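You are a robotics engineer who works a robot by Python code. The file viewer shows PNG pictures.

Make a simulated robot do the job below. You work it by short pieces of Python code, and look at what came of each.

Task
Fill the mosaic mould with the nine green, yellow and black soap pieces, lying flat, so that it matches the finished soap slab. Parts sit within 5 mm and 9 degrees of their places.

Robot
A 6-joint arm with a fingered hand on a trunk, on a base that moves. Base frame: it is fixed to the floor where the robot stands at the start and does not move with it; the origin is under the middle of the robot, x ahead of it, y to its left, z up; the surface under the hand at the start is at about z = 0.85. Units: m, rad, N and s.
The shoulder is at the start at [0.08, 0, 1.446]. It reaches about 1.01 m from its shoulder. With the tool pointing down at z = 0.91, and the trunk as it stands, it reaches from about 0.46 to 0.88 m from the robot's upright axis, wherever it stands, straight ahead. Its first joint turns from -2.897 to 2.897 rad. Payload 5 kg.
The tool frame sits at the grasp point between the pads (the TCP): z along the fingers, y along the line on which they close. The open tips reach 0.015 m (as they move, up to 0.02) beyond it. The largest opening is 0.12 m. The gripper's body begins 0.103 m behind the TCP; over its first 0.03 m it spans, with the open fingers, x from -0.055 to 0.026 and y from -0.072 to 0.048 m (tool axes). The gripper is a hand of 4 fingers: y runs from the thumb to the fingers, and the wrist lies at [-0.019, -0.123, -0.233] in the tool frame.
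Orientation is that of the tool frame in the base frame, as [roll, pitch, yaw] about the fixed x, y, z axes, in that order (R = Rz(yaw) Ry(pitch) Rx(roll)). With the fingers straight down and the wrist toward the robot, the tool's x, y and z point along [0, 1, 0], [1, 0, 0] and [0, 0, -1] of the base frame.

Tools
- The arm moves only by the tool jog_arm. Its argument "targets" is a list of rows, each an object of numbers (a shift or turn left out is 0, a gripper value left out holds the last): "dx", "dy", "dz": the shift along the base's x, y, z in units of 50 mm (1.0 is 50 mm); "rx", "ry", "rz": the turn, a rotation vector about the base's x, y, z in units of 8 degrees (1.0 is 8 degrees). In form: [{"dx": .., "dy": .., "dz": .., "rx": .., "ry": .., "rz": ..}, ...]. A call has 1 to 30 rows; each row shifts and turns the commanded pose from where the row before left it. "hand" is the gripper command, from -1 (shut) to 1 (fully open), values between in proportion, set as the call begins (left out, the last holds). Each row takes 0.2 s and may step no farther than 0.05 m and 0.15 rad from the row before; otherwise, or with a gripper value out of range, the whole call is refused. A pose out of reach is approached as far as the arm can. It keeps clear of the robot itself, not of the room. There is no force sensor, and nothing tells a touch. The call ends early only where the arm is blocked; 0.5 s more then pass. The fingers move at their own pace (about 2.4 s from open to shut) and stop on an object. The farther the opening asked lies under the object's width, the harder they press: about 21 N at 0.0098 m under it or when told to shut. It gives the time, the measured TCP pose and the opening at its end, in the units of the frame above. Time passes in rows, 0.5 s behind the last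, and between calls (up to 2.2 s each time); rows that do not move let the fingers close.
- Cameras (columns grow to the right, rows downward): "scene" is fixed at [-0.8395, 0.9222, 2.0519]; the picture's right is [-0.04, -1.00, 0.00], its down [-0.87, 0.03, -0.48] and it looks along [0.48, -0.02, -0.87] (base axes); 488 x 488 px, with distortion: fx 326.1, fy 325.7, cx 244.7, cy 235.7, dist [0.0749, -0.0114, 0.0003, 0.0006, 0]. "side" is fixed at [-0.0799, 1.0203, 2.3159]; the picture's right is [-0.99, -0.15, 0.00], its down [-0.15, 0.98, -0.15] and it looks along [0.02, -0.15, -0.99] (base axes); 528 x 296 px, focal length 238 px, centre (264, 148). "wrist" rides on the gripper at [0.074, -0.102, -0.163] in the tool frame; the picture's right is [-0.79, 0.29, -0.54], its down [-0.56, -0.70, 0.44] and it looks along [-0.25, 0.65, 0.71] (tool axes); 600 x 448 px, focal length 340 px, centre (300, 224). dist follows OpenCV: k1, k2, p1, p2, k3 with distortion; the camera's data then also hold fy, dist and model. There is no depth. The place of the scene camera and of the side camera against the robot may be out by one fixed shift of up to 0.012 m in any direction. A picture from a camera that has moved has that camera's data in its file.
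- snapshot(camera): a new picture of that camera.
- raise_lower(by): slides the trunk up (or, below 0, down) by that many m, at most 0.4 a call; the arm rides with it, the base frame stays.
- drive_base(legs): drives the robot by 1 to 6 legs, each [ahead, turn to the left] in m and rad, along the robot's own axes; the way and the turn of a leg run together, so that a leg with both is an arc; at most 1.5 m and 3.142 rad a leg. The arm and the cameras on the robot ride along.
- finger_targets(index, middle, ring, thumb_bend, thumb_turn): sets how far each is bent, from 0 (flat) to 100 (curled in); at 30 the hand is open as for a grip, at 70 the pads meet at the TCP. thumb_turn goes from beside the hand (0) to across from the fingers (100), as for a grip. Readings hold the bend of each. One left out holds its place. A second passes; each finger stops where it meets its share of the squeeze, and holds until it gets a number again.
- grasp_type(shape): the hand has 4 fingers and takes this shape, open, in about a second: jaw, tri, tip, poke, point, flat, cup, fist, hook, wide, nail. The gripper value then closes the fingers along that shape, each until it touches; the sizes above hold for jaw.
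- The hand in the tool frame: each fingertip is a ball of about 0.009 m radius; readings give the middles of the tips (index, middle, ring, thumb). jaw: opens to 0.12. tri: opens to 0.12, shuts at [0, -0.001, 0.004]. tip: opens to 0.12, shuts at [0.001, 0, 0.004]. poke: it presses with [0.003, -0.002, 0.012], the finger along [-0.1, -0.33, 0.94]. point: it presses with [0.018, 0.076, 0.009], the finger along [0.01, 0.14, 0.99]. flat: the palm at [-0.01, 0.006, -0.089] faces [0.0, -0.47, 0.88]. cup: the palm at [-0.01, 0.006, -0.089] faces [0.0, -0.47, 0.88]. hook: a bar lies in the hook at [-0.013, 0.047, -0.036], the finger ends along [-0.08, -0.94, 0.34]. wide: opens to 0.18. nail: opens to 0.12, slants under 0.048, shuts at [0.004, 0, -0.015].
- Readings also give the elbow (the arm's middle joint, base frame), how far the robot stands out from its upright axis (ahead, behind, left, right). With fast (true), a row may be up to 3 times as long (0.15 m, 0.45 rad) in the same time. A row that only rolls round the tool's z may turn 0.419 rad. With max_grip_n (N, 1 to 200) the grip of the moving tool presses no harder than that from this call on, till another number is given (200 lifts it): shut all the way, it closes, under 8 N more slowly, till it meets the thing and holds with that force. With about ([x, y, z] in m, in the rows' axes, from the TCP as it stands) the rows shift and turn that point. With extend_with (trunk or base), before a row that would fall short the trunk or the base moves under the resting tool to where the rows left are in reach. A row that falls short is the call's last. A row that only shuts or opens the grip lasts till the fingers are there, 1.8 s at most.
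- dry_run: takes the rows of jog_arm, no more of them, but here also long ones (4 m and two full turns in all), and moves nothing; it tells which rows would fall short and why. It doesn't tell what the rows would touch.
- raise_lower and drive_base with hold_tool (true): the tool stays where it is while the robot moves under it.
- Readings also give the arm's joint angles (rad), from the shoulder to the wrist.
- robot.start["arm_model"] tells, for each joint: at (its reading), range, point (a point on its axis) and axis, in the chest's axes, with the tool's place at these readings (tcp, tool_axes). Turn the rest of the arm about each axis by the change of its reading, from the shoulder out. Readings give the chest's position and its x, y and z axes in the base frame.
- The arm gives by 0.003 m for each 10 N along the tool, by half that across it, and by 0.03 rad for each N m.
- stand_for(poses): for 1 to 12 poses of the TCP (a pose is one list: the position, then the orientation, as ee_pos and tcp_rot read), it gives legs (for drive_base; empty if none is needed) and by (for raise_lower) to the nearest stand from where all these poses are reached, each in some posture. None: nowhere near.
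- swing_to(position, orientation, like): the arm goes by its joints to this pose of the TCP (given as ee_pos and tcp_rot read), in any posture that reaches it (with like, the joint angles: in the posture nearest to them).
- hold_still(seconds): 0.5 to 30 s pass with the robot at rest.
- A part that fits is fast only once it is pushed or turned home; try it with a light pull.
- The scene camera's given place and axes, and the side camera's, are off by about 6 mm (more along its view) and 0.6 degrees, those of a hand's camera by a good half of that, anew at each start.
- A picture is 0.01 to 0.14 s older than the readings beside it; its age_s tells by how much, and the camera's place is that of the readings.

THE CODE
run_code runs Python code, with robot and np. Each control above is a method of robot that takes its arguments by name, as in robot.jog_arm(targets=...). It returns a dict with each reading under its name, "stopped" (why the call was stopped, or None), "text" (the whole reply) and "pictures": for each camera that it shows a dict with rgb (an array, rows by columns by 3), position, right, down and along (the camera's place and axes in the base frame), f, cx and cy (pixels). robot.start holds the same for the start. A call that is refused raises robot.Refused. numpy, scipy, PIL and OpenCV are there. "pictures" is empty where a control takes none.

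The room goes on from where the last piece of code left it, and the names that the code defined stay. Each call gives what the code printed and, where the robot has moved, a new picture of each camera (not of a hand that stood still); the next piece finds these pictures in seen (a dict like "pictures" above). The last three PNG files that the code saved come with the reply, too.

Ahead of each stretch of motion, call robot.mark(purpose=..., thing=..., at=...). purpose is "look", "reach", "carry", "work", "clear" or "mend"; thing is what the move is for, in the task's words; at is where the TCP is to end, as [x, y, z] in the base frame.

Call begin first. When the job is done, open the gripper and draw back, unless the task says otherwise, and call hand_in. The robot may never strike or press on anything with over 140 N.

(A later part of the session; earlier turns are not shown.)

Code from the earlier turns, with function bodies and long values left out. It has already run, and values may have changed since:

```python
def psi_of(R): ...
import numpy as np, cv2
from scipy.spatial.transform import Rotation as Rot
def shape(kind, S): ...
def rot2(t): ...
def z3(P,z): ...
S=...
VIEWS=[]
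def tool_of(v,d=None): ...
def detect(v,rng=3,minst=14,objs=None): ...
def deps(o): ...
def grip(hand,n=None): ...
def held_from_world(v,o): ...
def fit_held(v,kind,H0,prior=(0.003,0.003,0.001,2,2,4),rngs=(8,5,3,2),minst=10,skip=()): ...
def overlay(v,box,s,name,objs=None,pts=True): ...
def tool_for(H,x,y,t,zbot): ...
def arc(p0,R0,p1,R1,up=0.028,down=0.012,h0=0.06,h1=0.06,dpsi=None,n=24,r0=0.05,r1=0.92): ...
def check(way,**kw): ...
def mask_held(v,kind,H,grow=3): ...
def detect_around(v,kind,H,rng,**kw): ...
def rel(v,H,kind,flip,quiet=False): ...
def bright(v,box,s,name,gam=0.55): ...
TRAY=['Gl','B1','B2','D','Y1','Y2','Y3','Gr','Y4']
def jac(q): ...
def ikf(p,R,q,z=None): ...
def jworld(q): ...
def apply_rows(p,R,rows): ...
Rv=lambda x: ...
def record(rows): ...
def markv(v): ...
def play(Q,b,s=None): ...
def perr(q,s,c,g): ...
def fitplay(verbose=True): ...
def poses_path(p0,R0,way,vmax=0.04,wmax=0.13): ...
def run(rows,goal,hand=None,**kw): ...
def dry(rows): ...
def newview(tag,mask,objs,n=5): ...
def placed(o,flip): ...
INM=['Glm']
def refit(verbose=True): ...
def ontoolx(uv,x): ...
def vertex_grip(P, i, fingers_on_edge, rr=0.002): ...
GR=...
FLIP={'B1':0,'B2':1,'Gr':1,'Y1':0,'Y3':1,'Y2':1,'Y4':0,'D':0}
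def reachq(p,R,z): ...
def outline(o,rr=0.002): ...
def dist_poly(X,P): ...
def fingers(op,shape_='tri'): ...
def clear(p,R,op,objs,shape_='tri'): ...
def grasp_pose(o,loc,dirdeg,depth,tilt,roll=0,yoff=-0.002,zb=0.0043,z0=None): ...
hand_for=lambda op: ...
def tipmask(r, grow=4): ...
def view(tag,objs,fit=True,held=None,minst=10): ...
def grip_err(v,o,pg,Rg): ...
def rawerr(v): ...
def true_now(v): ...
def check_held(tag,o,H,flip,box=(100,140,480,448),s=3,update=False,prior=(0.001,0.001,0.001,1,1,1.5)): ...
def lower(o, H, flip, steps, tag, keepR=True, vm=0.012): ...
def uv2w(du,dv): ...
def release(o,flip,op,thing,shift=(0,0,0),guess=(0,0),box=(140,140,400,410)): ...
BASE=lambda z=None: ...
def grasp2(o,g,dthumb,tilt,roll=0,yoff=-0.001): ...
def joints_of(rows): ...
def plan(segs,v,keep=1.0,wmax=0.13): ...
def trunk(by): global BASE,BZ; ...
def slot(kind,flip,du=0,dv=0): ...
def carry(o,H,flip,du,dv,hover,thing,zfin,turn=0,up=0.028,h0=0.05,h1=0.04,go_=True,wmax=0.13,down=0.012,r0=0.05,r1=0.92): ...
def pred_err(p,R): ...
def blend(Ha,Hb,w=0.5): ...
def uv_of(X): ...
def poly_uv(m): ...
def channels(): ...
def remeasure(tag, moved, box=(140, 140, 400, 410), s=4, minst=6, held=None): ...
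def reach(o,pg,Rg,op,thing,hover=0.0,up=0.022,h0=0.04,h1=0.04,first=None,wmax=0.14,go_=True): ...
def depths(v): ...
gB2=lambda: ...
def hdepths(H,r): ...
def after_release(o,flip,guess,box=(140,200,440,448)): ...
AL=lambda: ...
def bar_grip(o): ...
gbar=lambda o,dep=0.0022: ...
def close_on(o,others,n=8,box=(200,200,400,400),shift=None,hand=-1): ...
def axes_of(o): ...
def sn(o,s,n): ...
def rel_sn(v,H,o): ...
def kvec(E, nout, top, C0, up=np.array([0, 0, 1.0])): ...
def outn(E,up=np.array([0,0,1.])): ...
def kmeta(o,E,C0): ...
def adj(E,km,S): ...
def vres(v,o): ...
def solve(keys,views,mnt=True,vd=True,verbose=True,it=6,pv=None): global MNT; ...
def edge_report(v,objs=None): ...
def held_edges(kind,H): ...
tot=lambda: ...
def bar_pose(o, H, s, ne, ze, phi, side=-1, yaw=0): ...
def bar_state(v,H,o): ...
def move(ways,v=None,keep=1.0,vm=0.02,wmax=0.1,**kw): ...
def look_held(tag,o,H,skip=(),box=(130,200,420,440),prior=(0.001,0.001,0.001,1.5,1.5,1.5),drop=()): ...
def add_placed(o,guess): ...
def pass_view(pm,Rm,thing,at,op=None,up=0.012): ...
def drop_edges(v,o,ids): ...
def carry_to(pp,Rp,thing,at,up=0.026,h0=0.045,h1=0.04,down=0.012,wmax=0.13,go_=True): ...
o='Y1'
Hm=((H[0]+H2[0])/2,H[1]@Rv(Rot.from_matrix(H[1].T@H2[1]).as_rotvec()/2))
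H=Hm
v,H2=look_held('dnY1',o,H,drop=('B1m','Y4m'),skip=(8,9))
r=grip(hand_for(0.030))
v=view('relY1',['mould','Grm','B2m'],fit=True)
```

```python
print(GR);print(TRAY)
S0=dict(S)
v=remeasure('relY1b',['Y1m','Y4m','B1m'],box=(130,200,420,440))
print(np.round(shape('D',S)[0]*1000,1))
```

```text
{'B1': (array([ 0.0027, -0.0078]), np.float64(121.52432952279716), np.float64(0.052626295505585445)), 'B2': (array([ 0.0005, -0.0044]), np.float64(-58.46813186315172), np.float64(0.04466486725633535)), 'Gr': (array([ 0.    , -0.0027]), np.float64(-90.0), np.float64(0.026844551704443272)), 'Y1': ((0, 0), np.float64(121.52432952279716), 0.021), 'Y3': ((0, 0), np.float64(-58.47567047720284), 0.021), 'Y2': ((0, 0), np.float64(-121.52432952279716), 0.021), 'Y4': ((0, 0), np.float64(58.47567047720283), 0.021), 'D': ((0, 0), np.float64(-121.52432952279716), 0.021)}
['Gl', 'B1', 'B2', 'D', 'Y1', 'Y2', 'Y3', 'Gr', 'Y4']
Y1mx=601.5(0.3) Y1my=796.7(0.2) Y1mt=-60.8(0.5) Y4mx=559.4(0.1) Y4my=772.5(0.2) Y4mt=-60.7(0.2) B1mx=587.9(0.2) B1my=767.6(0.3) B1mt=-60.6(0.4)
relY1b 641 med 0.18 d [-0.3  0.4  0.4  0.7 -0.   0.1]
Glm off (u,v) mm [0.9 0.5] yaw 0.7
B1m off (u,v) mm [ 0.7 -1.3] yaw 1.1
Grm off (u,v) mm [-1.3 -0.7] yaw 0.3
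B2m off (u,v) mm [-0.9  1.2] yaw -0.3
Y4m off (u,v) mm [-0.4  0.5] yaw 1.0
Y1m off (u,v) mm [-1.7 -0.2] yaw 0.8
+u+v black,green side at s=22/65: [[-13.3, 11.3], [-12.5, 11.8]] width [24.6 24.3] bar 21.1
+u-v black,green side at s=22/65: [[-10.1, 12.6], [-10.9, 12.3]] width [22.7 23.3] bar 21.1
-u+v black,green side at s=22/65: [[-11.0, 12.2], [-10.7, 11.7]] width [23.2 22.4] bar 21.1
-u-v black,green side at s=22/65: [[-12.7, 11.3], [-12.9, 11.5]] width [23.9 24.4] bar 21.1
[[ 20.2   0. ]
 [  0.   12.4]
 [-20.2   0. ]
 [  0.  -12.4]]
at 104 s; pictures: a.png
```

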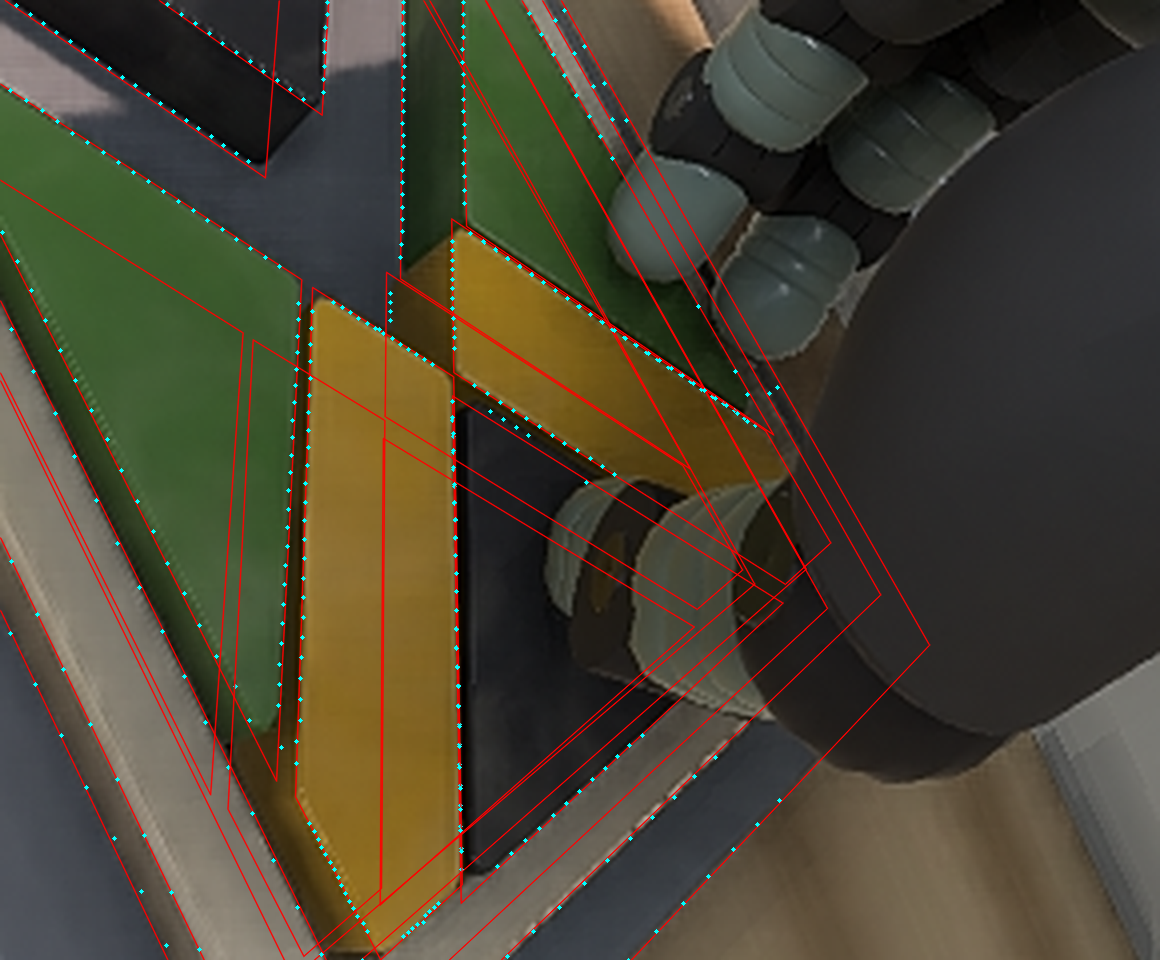

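```python
v['obs'].pop('B1m',None)
S['B1mx'],S['B1my'],S['B1mt']=slot('K',0,0.0011,0.0002)
def rounded(P,r=0.002,n=6,step=0.0005):
    P=np.array(P);out=[]
    for i in range(len(P)):
        e1=P[i-1]-P[i];e2=P[(i+1)%len(P)]-P[i];e1=e1/np.linalg.norm(e1);e2=e2/np.linalg.norm(e2);ha=np.arccos(e1@e2)/2;b=(e1+e2)/np.linalg.norm(e1+e2)
        c=P[i]+b*r/np.sin(ha);a1=P[i]+e1*r/np.tan(ha)-c;a2=P[i]+e2*r/np.tan(ha)-c
        for f in np.linspace(0,1,n):
            w=(1-f)*a1+f*a2;out.append(c+w/np.linalg.norm(w)*r)
    return np.array(out)
def sdist(A,B):
    # separation of two convex polygons (negative: overlap)
    best=-1
    for P,Q in ((A,B),(B,A)):
        E=np.roll(P,-1,0)-P;N=np.c_[E[:,1],-E[:,0]];N/=np.linalg.norm(N,axis=1)[:,None]
        if ((P.mean(0)-P[0])@N[0])>0:N=-N
        best=max(best,((Q@N.T).min(0)-(P*N).sum(1)).max())
    return best
def clear_map(PD,grid,r=0.0012):
    PP={m:rounded(poly_uv(m),r) for m in INM};res=[]
    for du,dv in grid:
        c={m:sdist(rounded(PD,r)+[du,dv],Q) for m,Q in PP.items()};res.append((min(c.values()),du,dv,c))
    return sorted(res,key=lambda x:-x[0])
res=clear_map(shape('D',S)[0],[(a/1000,b/1000) for a in np.arange(-9,0.1,0.5) for b in np.arange(-5,4,0.5)])
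for c,du,dv,d in res[:8]: print('%.1f at %.1f %.1f'%(c*1000,du*1000,dv*1000),{k:round(x*1000,1) for k,x in d.items() if x<0.006})
GR['D']=(np.array([0,0.0026]),-90,0.019)
pg,Rg=grasp2('D',GR['D'],0.0024,0,0,yoff=-0.0007);print(pg,psi_of(Rg))
reach('D',pg,Rg,0.033,'yellow soap diamond',hover=0.018,up=0.018,h0=0.035,h1=0.035,go_=False)
```

```text
1.4 at -3.5 -0.5 {'Glm': np.float64(4.0), 'Grm': np.float64(2.0), 'B2m': np.float64(1.4), 'Y4m': np.float64(1.8), 'Y1m': np.float64(1.6)}
1.4 at -3.0 -0.5 {'Glm': np.float64(3.8), 'Grm': np.float64(1.8), 'B2m': np.float64(1.9), 'Y4m': np.float64(1.5), 'Y1m': np.float64(1.4)}
1.3 at -3.5 -1.0 {'Glm': np.float64(4.5), 'Grm': np.float64(1.6), 'B2m': np.float64(1.7), 'Y4m': np.float64(1.3), 'Y1m': np.float64(2.1)}
1.3 at -4.0 -1.0 {'Glm': np.float64(4.7), 'Grm': np.float64(1.9), 'B2m': np.float64(1.3), 'Y4m': np.float64(1.6), 'Y1m': np.float64(2.3)}
1.3 at -6.5 -3.0 {'Grm': np.float64(1.5), 'B2m': np.float64(1.3), 'Y4m': np.float64(1.3), 'Y1m': np.float64(5.3)}
1.2 at -9.0 -4.5 {'Grm': np.float64(1.5), 'B2m': np.float64(1.2), 'Y4m': np.float64(1.3)}
1.2 at -8.0 -4.0 {'Grm': np.float64(1.4), 'B2m': np.float64(1.3), 'Y4m': np.float64(1.2)}
1.2 at -3.5 0.0 {'Glm': np.float64(3.6), 'Grm': np.float64(2.5), 'B2m': np.float64(1.2), 'Y4m': np.float64(2.2), 'Y1m': np.float64(1.2)}
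[0.5576 0.4624 0.8828] 87.50659370168498
turn 27 elbow min 0.71 wrist min -1.543
11 rows ok
at 104 s; pictures: scene, wrist, side
```

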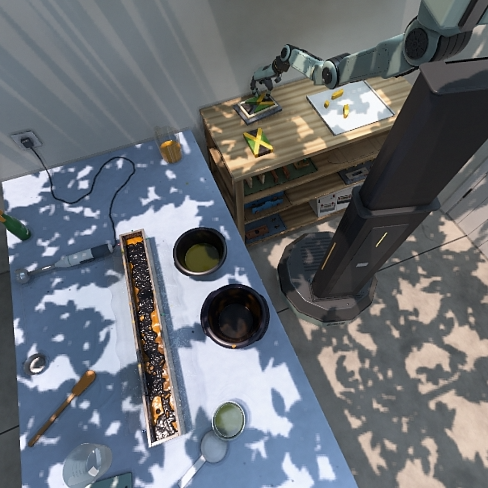

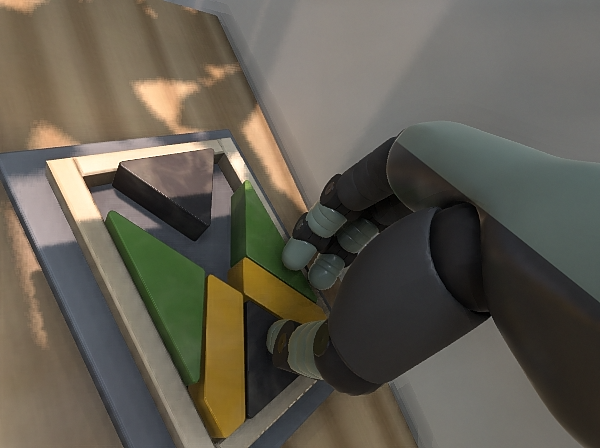

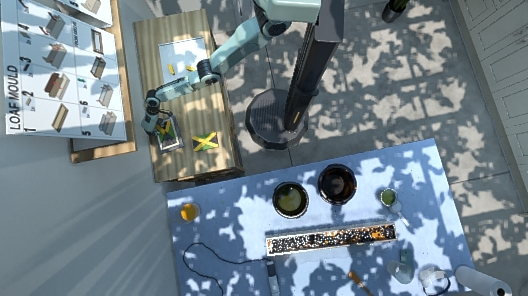

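```python
r=reach('D',pg,Rg,0.033,'yellow soap diamond',hover=0.018,up=0.018,h0=0.035,h1=0.035)
v=view('hovD',['D'],fit=False)
for rng in (9,6,4,3,2):
    detect(v,rng,minst=7);solve([],[v],mnt=False,verbose=rng==2)
edge_report(v);grip_err(v,'D',pg,Rg);overlay(v,(200,200,400,400),5,'a.png')
```

```text
turn 27 elbow min 0.71 wrist min -1.543
11 rows ok
t 107.0 rows 11 pos [0.5596, 0.4647, 0.9068] psi 87.4 err [2.  2.3 2. ] open 0.0326 stopped None chest z 1.5344

hovD 54 med 0.11 d [-0.3 -0.3 -0.3 -0.   0.1 -0. ]
hovD D {0: (13, 0.1), 1: (4, -0.2), 2: (12, 0.2), 3: (10, 0.0), 4: (12, -0.0), 5: (3, 0.3)}
tool off the planned pose (tool axes) mm [ -1.6   1.5 -23.6] deg [ 0.  -0.1  0.1]
at 107 s; pictures: scene, wrist, side, a.png
```

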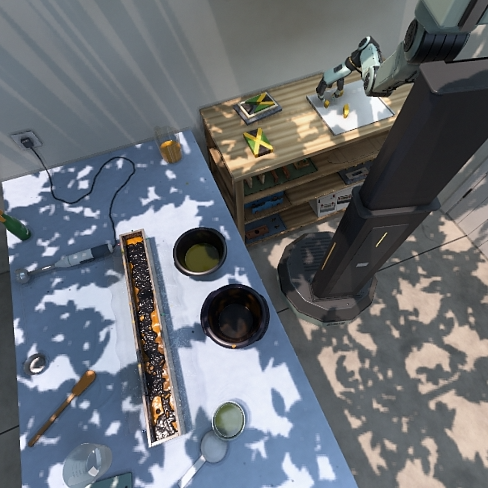

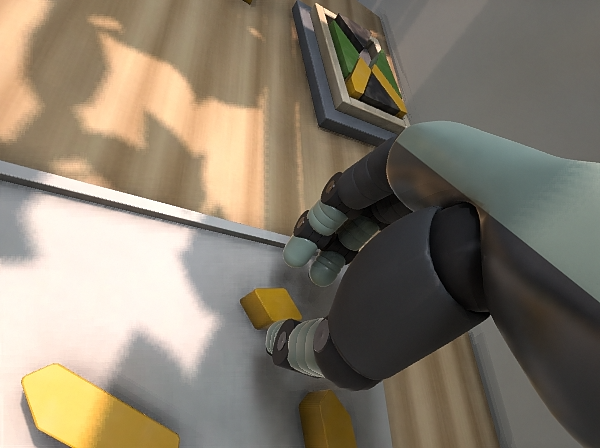

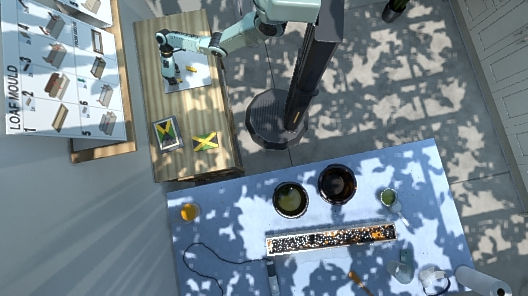

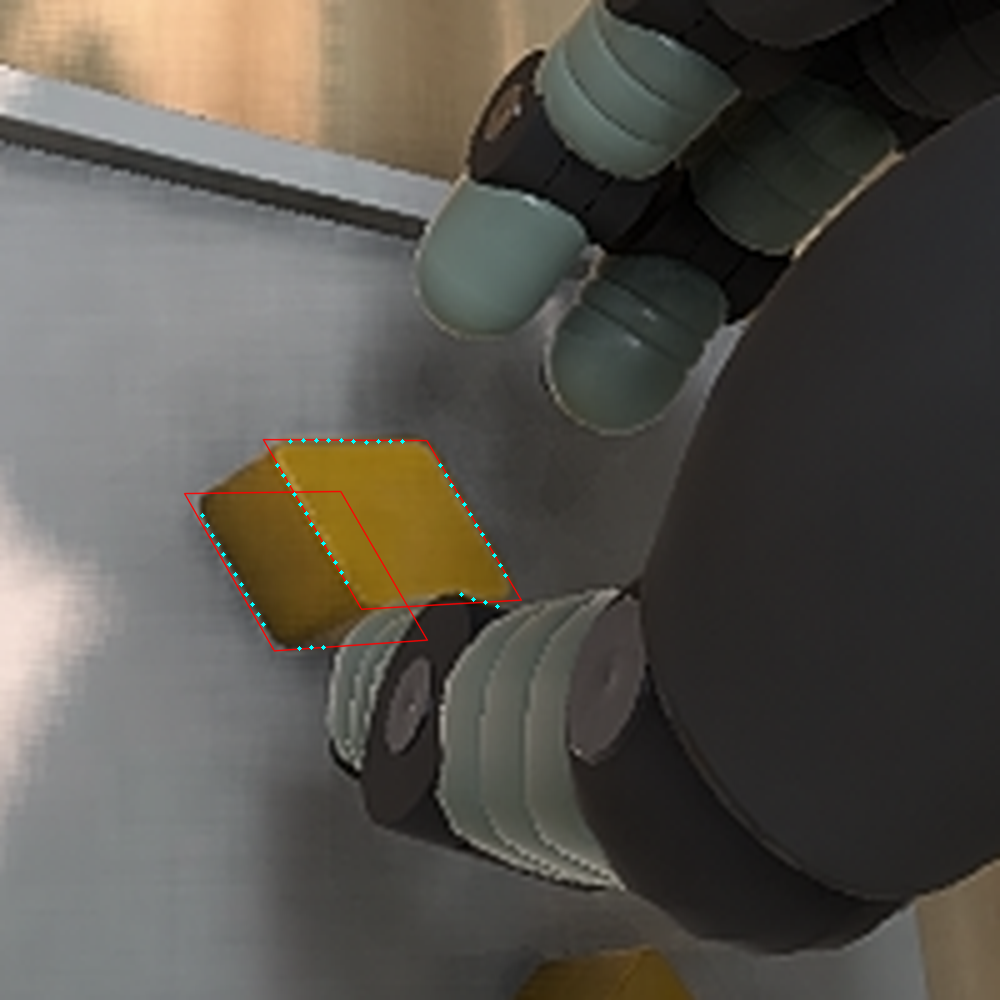

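```python
VIEWS.pop()
v=view('hovD',['D','Y2','Y3'],fit=True,minst=7);drop_edges(v,'D',[1]);solve([],[v],mnt=False);edge_report(v);grip_err(v,'D',pg,Rg)
r=move([(pg+[0,0,0.011],Rg),(pg,Rg)],vm=0.02)
v=view('atD',['D','Y2','Y3'],fit=True,minst=7);edge_report(v);grip_err(v,'D',pg,Rg);depths(v);overlay(v,(200,200,400,400),5,'a.png');print(r['fingertips'])
```

```text
hovD 122 med 0.17 d [-0.2  0.  -0.8 -0.   0.1  0.5]

hovD 119 med 0.18 d [-0.2  0.  -0.8 -0.   0.1  0.5]
hovD D {0: (13, 0.0), 2: (12, 0.2), 3: (10, 0.1), 4: (12, -0.2), 5: (3, 0.1)}
hovD Y2 {0: (5, 0.1), 1: (4, -0.1), 3: (8, 0.5), 7: (6, -0.2), 8: (8, -0.0)}
hovD Y3 {0: (25, -0.2), 1: (13, 0.1)}
tool off the planned pose (tool axes) mm [ -1.7   1.8 -23.1] deg [ 0.  -0.1  0.1]
t 107.9 rows 2 pos [0.5559, 0.4627, 0.8835] psi 87.4 err [-1.7  0.3  0.7] open 0.0326 stopped None chest z 1.5344

atD 125 med 0.15 d [ 0.5 -0.2 -0.6  0.1  0.   0.4]
atD D {0: (14, 0.1), 1: (9, 0.3), 2: (6, 0.2), 3: (11, 0.1), 4: (12, -0.1), 5: (7, -0.1)}
atD Y2 {0: (6, 0.0), 1: (3, -0.0), 3: (7, -0.9), 7: (1, 0.1), 8: (9, 0.1)}
atD Y3 {0: (25, -0.2), 1: (14, 0.1), 4: (1, 0.4)}
tool off the planned pose (tool axes) mm [ 1.3 -0.5 -0.2] deg [ 0.1 -0.   0.1]
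tip middles under the top [  3.8   4.1 -65.8   2.7]
[[0.0108, 0.0264, 0.0046], [-0.0104, 0.0254, 0.0049], [-0.0331, -0.0086, -0.0649], [0.0006, -0.0272, 0.0036]]
at 108 s; pictures: scene, wrist, side, a.png
```

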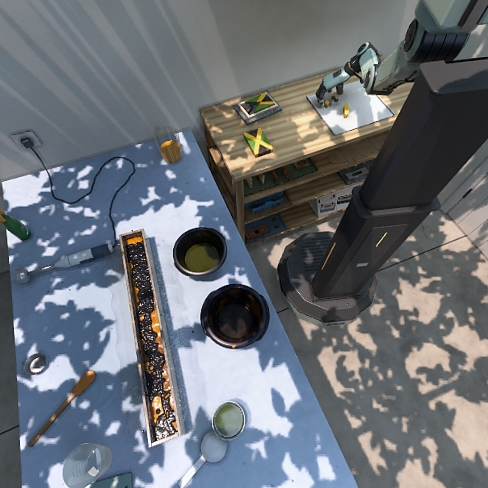

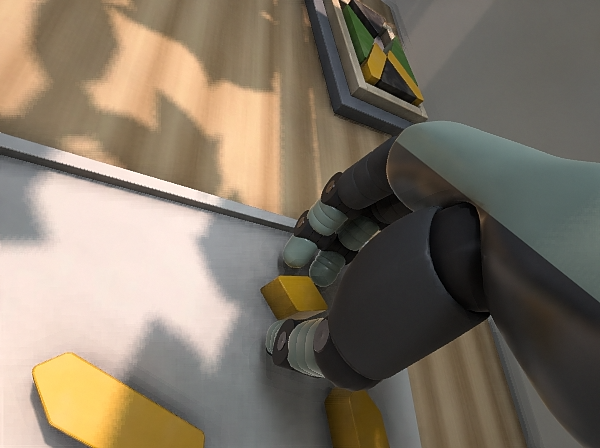

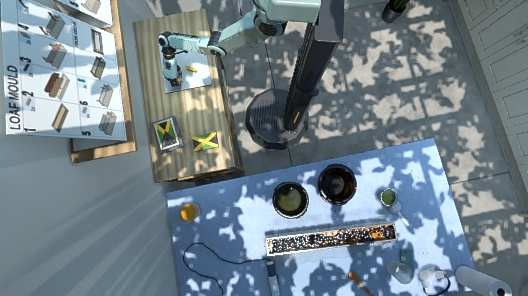

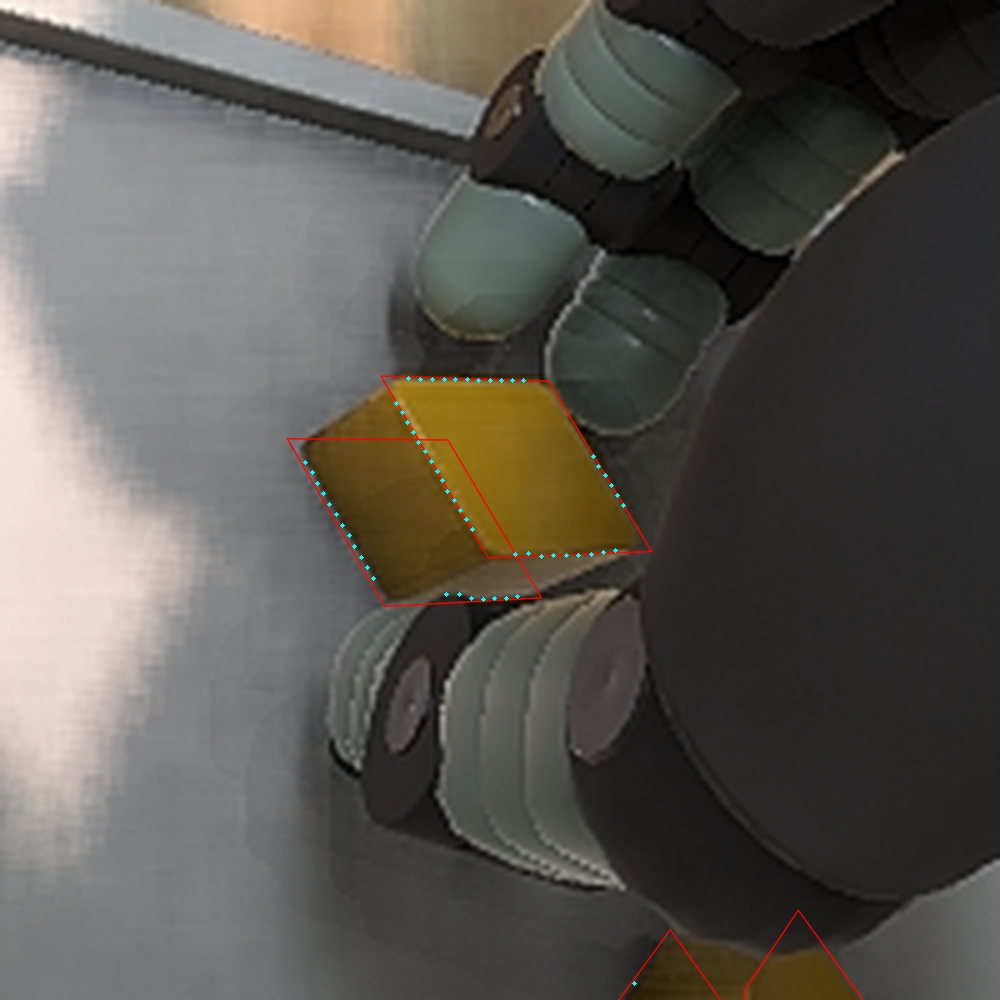

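```python
H=close_on('D',['Y2','Y3'],shift=np.array([0.0005,0,0]),hand=hand_for(0.010))
print(H,'yaw in tool %.1f'%np.degrees(np.arctan2(H[1][1,0],H[1][0,0])))
```

```text
t 109.4 rows 2 pos [0.5561, 0.4611, 0.8826] psi 87.4 err [-0.3 -1.6 -0.9] open 0.0158 stopped None chest z 1.5344
[[0.0116, 0.0161, 0.0053], [-0.0112, 0.0166, 0.0051], [-0.0328, -0.008, -0.073], [0.0, -0.0171, 0.0031]]
held: change mm [ 3.3 -0.7  0. ] deg [ 0.2 -0.2 -1.1] sd [0.4 0.3 0.4 0.4 0.5 1.4] in tool [2.1 4.3 0.6] edges [11 12  1  0 14] med 0.27
depths [  4.8   4.5 -73.7   2.6]
(array([0.0021, 0.0043, 0.0006]), array([[ 0.9998,  0.0181, -0.0052],
       [ 0.0181, -0.9998,  0.0013],
       [-0.0052, -0.0014, -1.    ]])) yaw in tool 1.0
at 109 s; pictures: scene, wrist, side, a.png
```

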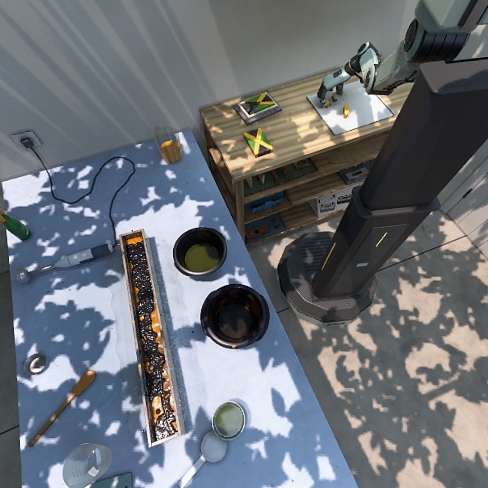

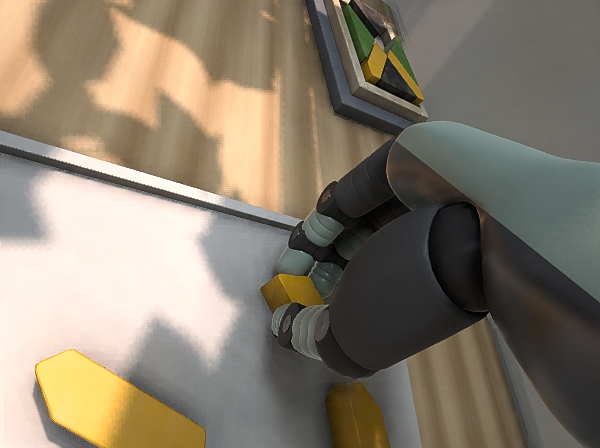

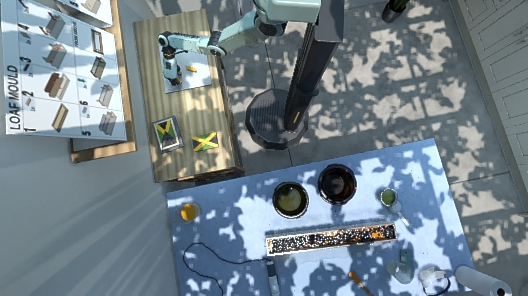

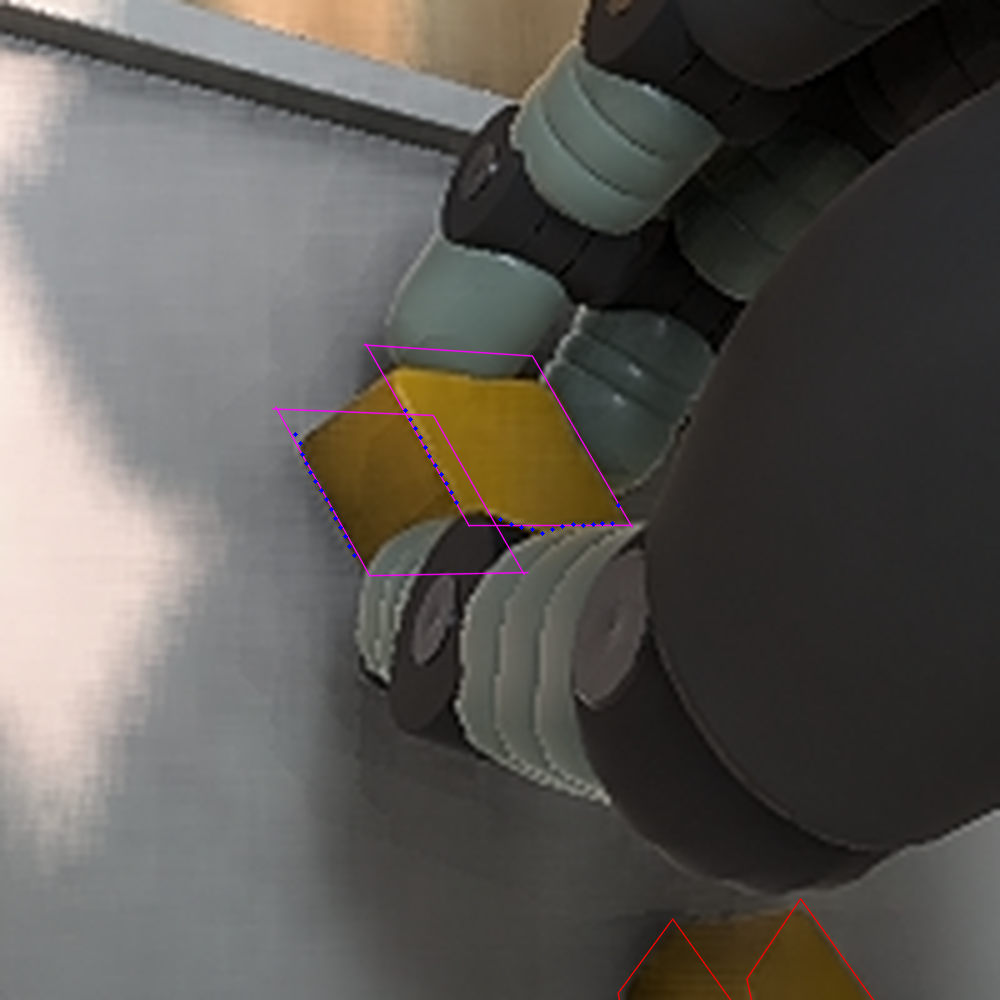

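```python
v=VIEWS[-1]
def fit_D(v,H0,prior=(0.002,0.002,0.0004,0.5,0.5,4),rngs=(4,3,2),skip=(1,5,6,7)):
    m=v['mask'].copy();v['mask']=np.zeros_like(m);v['mask'][303:,280:]=1;v['mask'][306:,:]=1;v['mask'][270:279,287:300]=1
    Hn=fit_held(v,'D',H0,prior=prior,rngs=rngs,minst=5,skip=skip);v['mask']=m;return Hn
H0=held_from_world(v,'D');print(H0[0])
H=fit_D(v,H0);print('yaw in tool %.1f'%np.degrees(np.arctan2(H[1][1,0],H[1][0,0])),hdepths(H,v['r']))
overlay(v,(240,240,360,350),9,'a.png');bright(v,(240,240,360,350),9,'b.png')
```

```text
[-0.0012  0.0036  0.0006]
held: change mm [ 0.6  1.2 -0. ] deg [ 0.3 -0.2 -2.3] sd [0.3 0.3 0.4 0.4 0.5 1. ] in tool [-0.6  2.5  0.6] edges [14  0 13  7  9] med 0.17
yaw in tool 2.1 [  4.7   4.4 -73.7   2.5]
at 109 s; pictures: a.png, b.png
```

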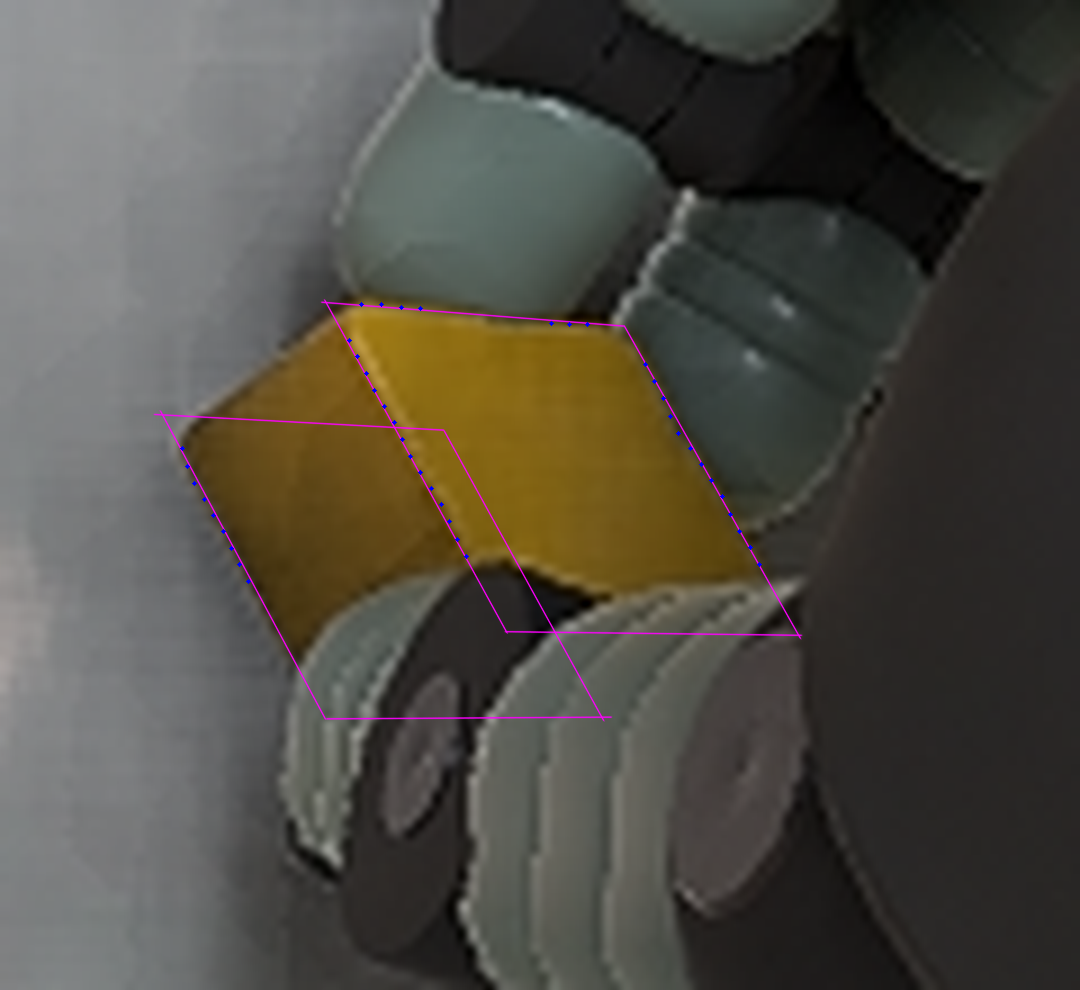

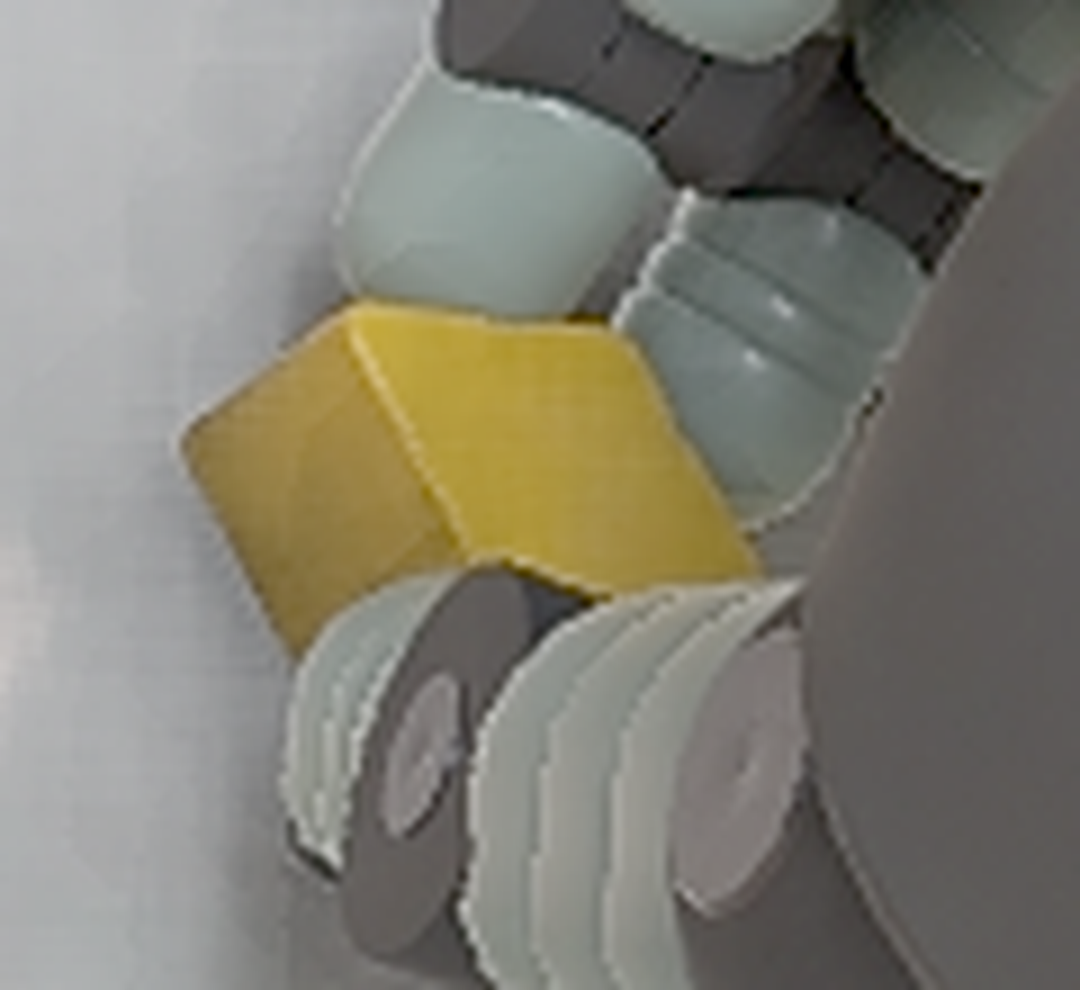

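```python
def dia_pose(H,du,dv,zc,phi,yaw=0):
    x,y,t=slot('D',FLIP['D'],du,dv);vw=np.r_[rot2(S['mt'])@[0,1],0]
    Rp=Rv(vw*np.radians(phi))@Rot.from_euler('z',t+np.radians(yaw)).as_matrix();top=np.array([x,y,S['zfl']+zc])+S['T']*Rp[:,2]
    R=Rp@H[1].T;return top-R@H[0],R
def dia_state(v,H):
    p,R=tool_of(v);P=shape('D',S)[0];E=(z3(P,-S['T'])@H[1].T+H[0])@R.T+p;U=uv_of(E);tips=(p+np.array(v['r']['fingertips'])@R.T)[:,2]-S['zfl']
    a=U[2]-U[0];c={m:round(sdist(rounded(U,0.0015),rounded(poly_uv(m),0.0015))*1000,1) for m in INM}
    print('foot corners (u,v,z):',np.round(np.c_[U,E[:,2]-S['zfl']]*1000,1).tolist(),'\n  middle',np.round(U.mean(0)*1000,1),'z %.1f'%((E[:,2].mean()-S['zfl'])*1000),'yaw %.1f'%np.degrees(np.arctan2(a[1],a[0])),{k:float(x) for k,x in c.items() if x<6},'tips over floor',np.round(tips*1000,1))
def look_D(tag,H,drop=('B1m',),box=(150,190,400,420),skip=(1,5,6,7)):
    v=view(tag,['mould']+INM,fit=False)
    for rng in (5,3,2):
        detect_around(v,'D',H,rng,minst=7)
        for m in drop: v['obs'].pop(m,None)
        solve([],[v],mnt=False,verbose=rng==2)
    H2=fit_D(v,H,prior=(0.001,0.001,0.001,1.5,1.5,2),rngs=(3,2),skip=skip)
    overlay(v,box,4,'a.png');bright(v,box,4,'b.png');print('as gripped');dia_state(v,H);print('as seen');dia_state(v,H2);print(v['r']['fingertips']);return v,H2
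pp,Rp=dia_pose(H,-0.006,-0.0005,0.033,10);pf,Rf=dia_pose(H,-0.001,0,0.0155,0)
r=carry_to(pp,Rp,'yellow soap diamond',pf,up=0.024,h0=0.045,h1=0.03)
v,H2=look_D('hovD2',H)
```

```text
turn -57 elbow min 0.83 wrist min -1.539
12 rows ok
t 112.3 rows 12 pos [0.5567, 0.8209, 0.9247] psi 30.3 err [-1.3  1.3 -0.4] open 0.0148 stopped None chest z 1.5328

hovD2 388 med 0.18 d [ 0.4 -0.1 -0.2  0.  -0.1  0.3]
held: change mm [-0.2  0.3 -0.2] deg [0.2 0.4 0.7] sd [0.4 0.5 0.7 0.9 1.2 1.1] in tool [-0.8  2.1  0.8] edges [14  0 12  7  9] med 0.15
as gripped
foot corners (u,v,z): [[-27.2, -0.7, 35.6], [-7.3, -13.1, 32.1], [12.6, -0.7, 28.6], [-7.3, 11.7, 32.1]] 
  middle [-7.3 -0.7] z 32.1 yaw -0.1 {'Grm': 3.8, 'B2m': -1.0, 'Y4m': 3.8, 'Y1m': 3.9} tips over floor [ 53.   49.4 128.   53.1]
as seen
foot corners (u,v,z): [[-26.9, -1.4, 35.2], [-6.9, -13.5, 31.9], [12.9, -0.9, 28.5], [-7.2, 11.2, 31.8]] 
  middle [-7.  -1.1] z 31.9 yaw 0.7 {'Grm': 3.3, 'B2m': -0.3, 'Y4m': 3.4, 'Y1m': 4.1} tips over floor [ 53.   49.4 128.   53.1]
[[0.0116, 0.0161, 0.0053], [-0.0112, 0.0166, 0.0051], [-0.033, -0.0054, -0.0784], [0.0, -0.0171, 0.0031]]
at 112 s; pictures: scene, wrist, side, a.png, b.png
```

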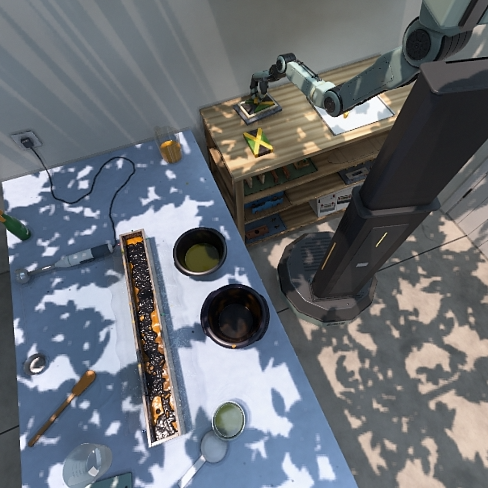

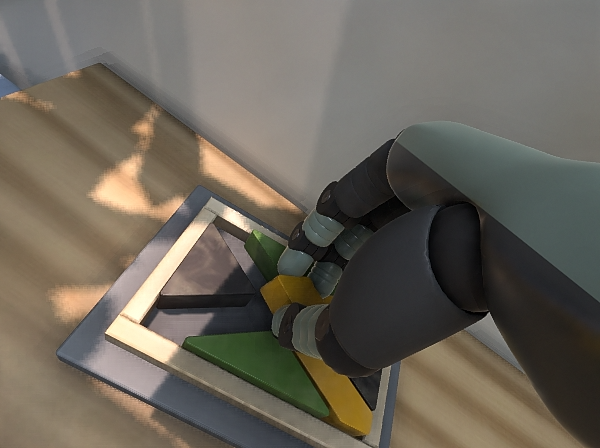

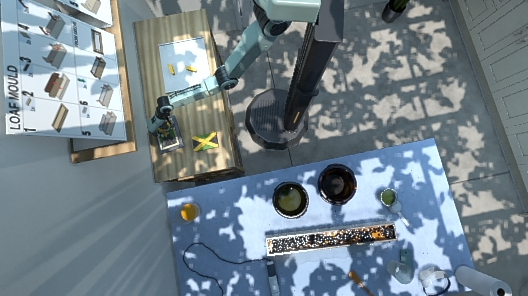

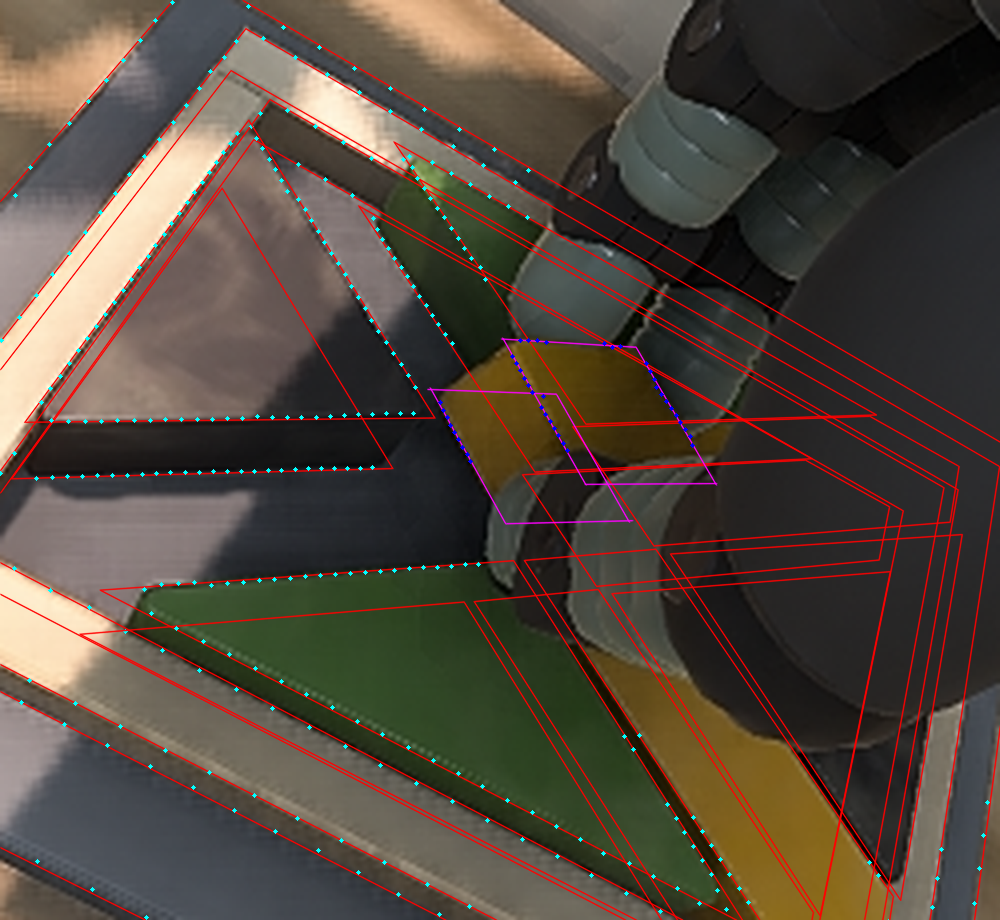

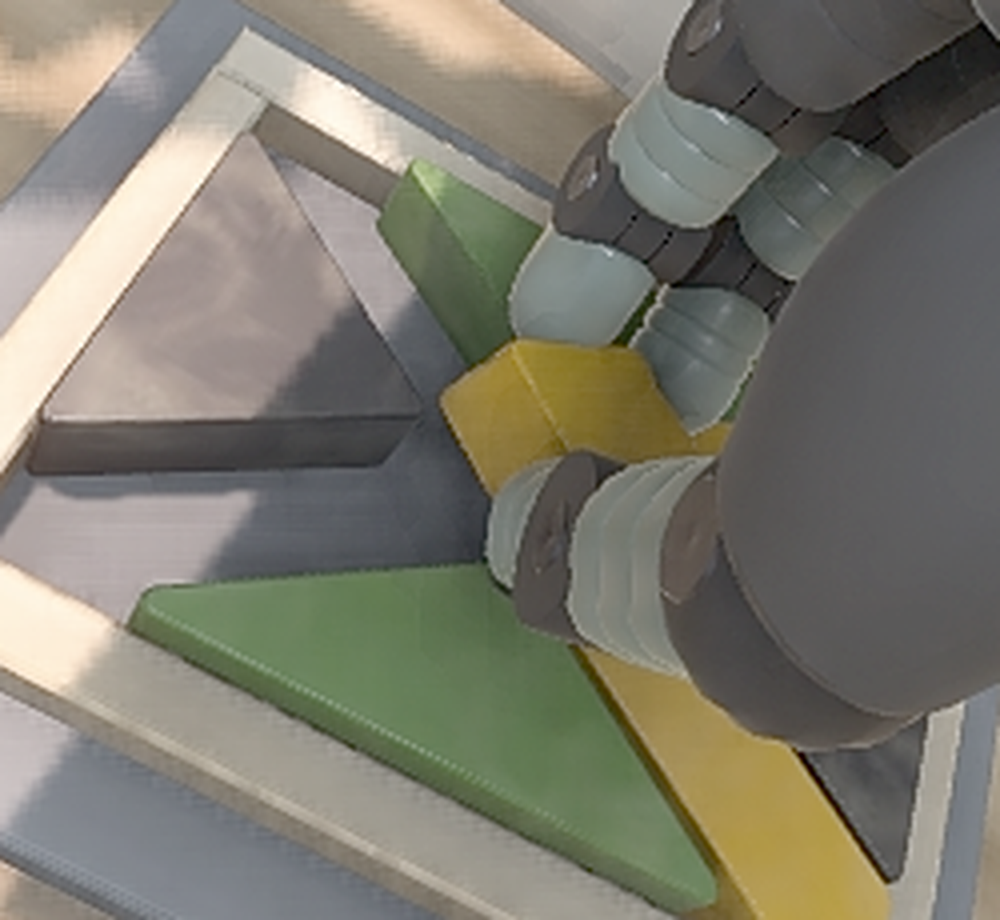

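```python
avgH=lambda A,B:((A[0]+B[0])/2,A[1]@Rv(Rot.from_matrix(A[1].T@B[1]).as_rotvec()/2))
H=avgH(H,H2)
r=move([dia_pose(H,-0.0062,-0.0007,0.0270,10),dia_pose(H,-0.0060,-0.0007,0.0228,10),dia_pose(H,-0.0030,-0.0005,0.0222,9),dia_pose(H,-0.0020,-0.0005,0.0195,0)],vm=0.012)
v,H2=look_D('inD',H,drop=('B1m','Y1m','Y4m'),skip=(1,4,5,6,7));v['touch']=True
```

```text
t 113.9 rows 6 pos [0.5599, 0.82, 0.9131] psi 29.9 err [1.9 0.  1.1] open 0.0148 stopped None chest z 1.5342

inD 330 med 0.21 d [-0.8  0.   0.2  0.3 -0.1 -0.3]
held: change mm [-0.4 -0.  -0. ] deg [ 0.7 -0.7 -0.6] sd [0.4 0.6 0.8 1.3 1.2 1.3] in tool [-1.2  2.3  0.7] edges [13  0 12  6] med 0.28
as gripped
foot corners (u,v,z): [[-21.6, -0.2, 19.9], [-1.4, -12.7, 19.8], [18.8, -0.3, 19.8], [-1.3, 12.1, 19.8]] 
  middle [-1.4 -0.3] z 19.8 yaw -0.2 {'Glm': 2.8, 'Grm': 1.9, 'B2m': 3.9, 'Y4m': 0.8, 'Y1m': 0.3} tips over floor [ 39.1  39.2 122.6  41.1]
as seen
foot corners (u,v,z): [[-21.4, -0.2, 20.2], [-1.4, -12.9, 20.0], [19.0, -0.8, 19.5], [-1.1, 11.9, 19.7]] 
  middle [-1.2 -0.5] z 19.8 yaw -0.8 {'Glm': 2.9, 'Grm': 1.6, 'B2m': 4.1, 'Y4m': 0.3, 'Y1m': 0.4} tips over floor [ 39.1  39.2 122.6  41.1]
[[0.0116, 0.0161, 0.0053], [-0.0112, 0.0166, 0.0051], [-0.033, -0.0054, -0.0784], [0.0, -0.0171, 0.0031]]
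at 114 s; pictures: scene, wrist, side, a.png, b.png
```

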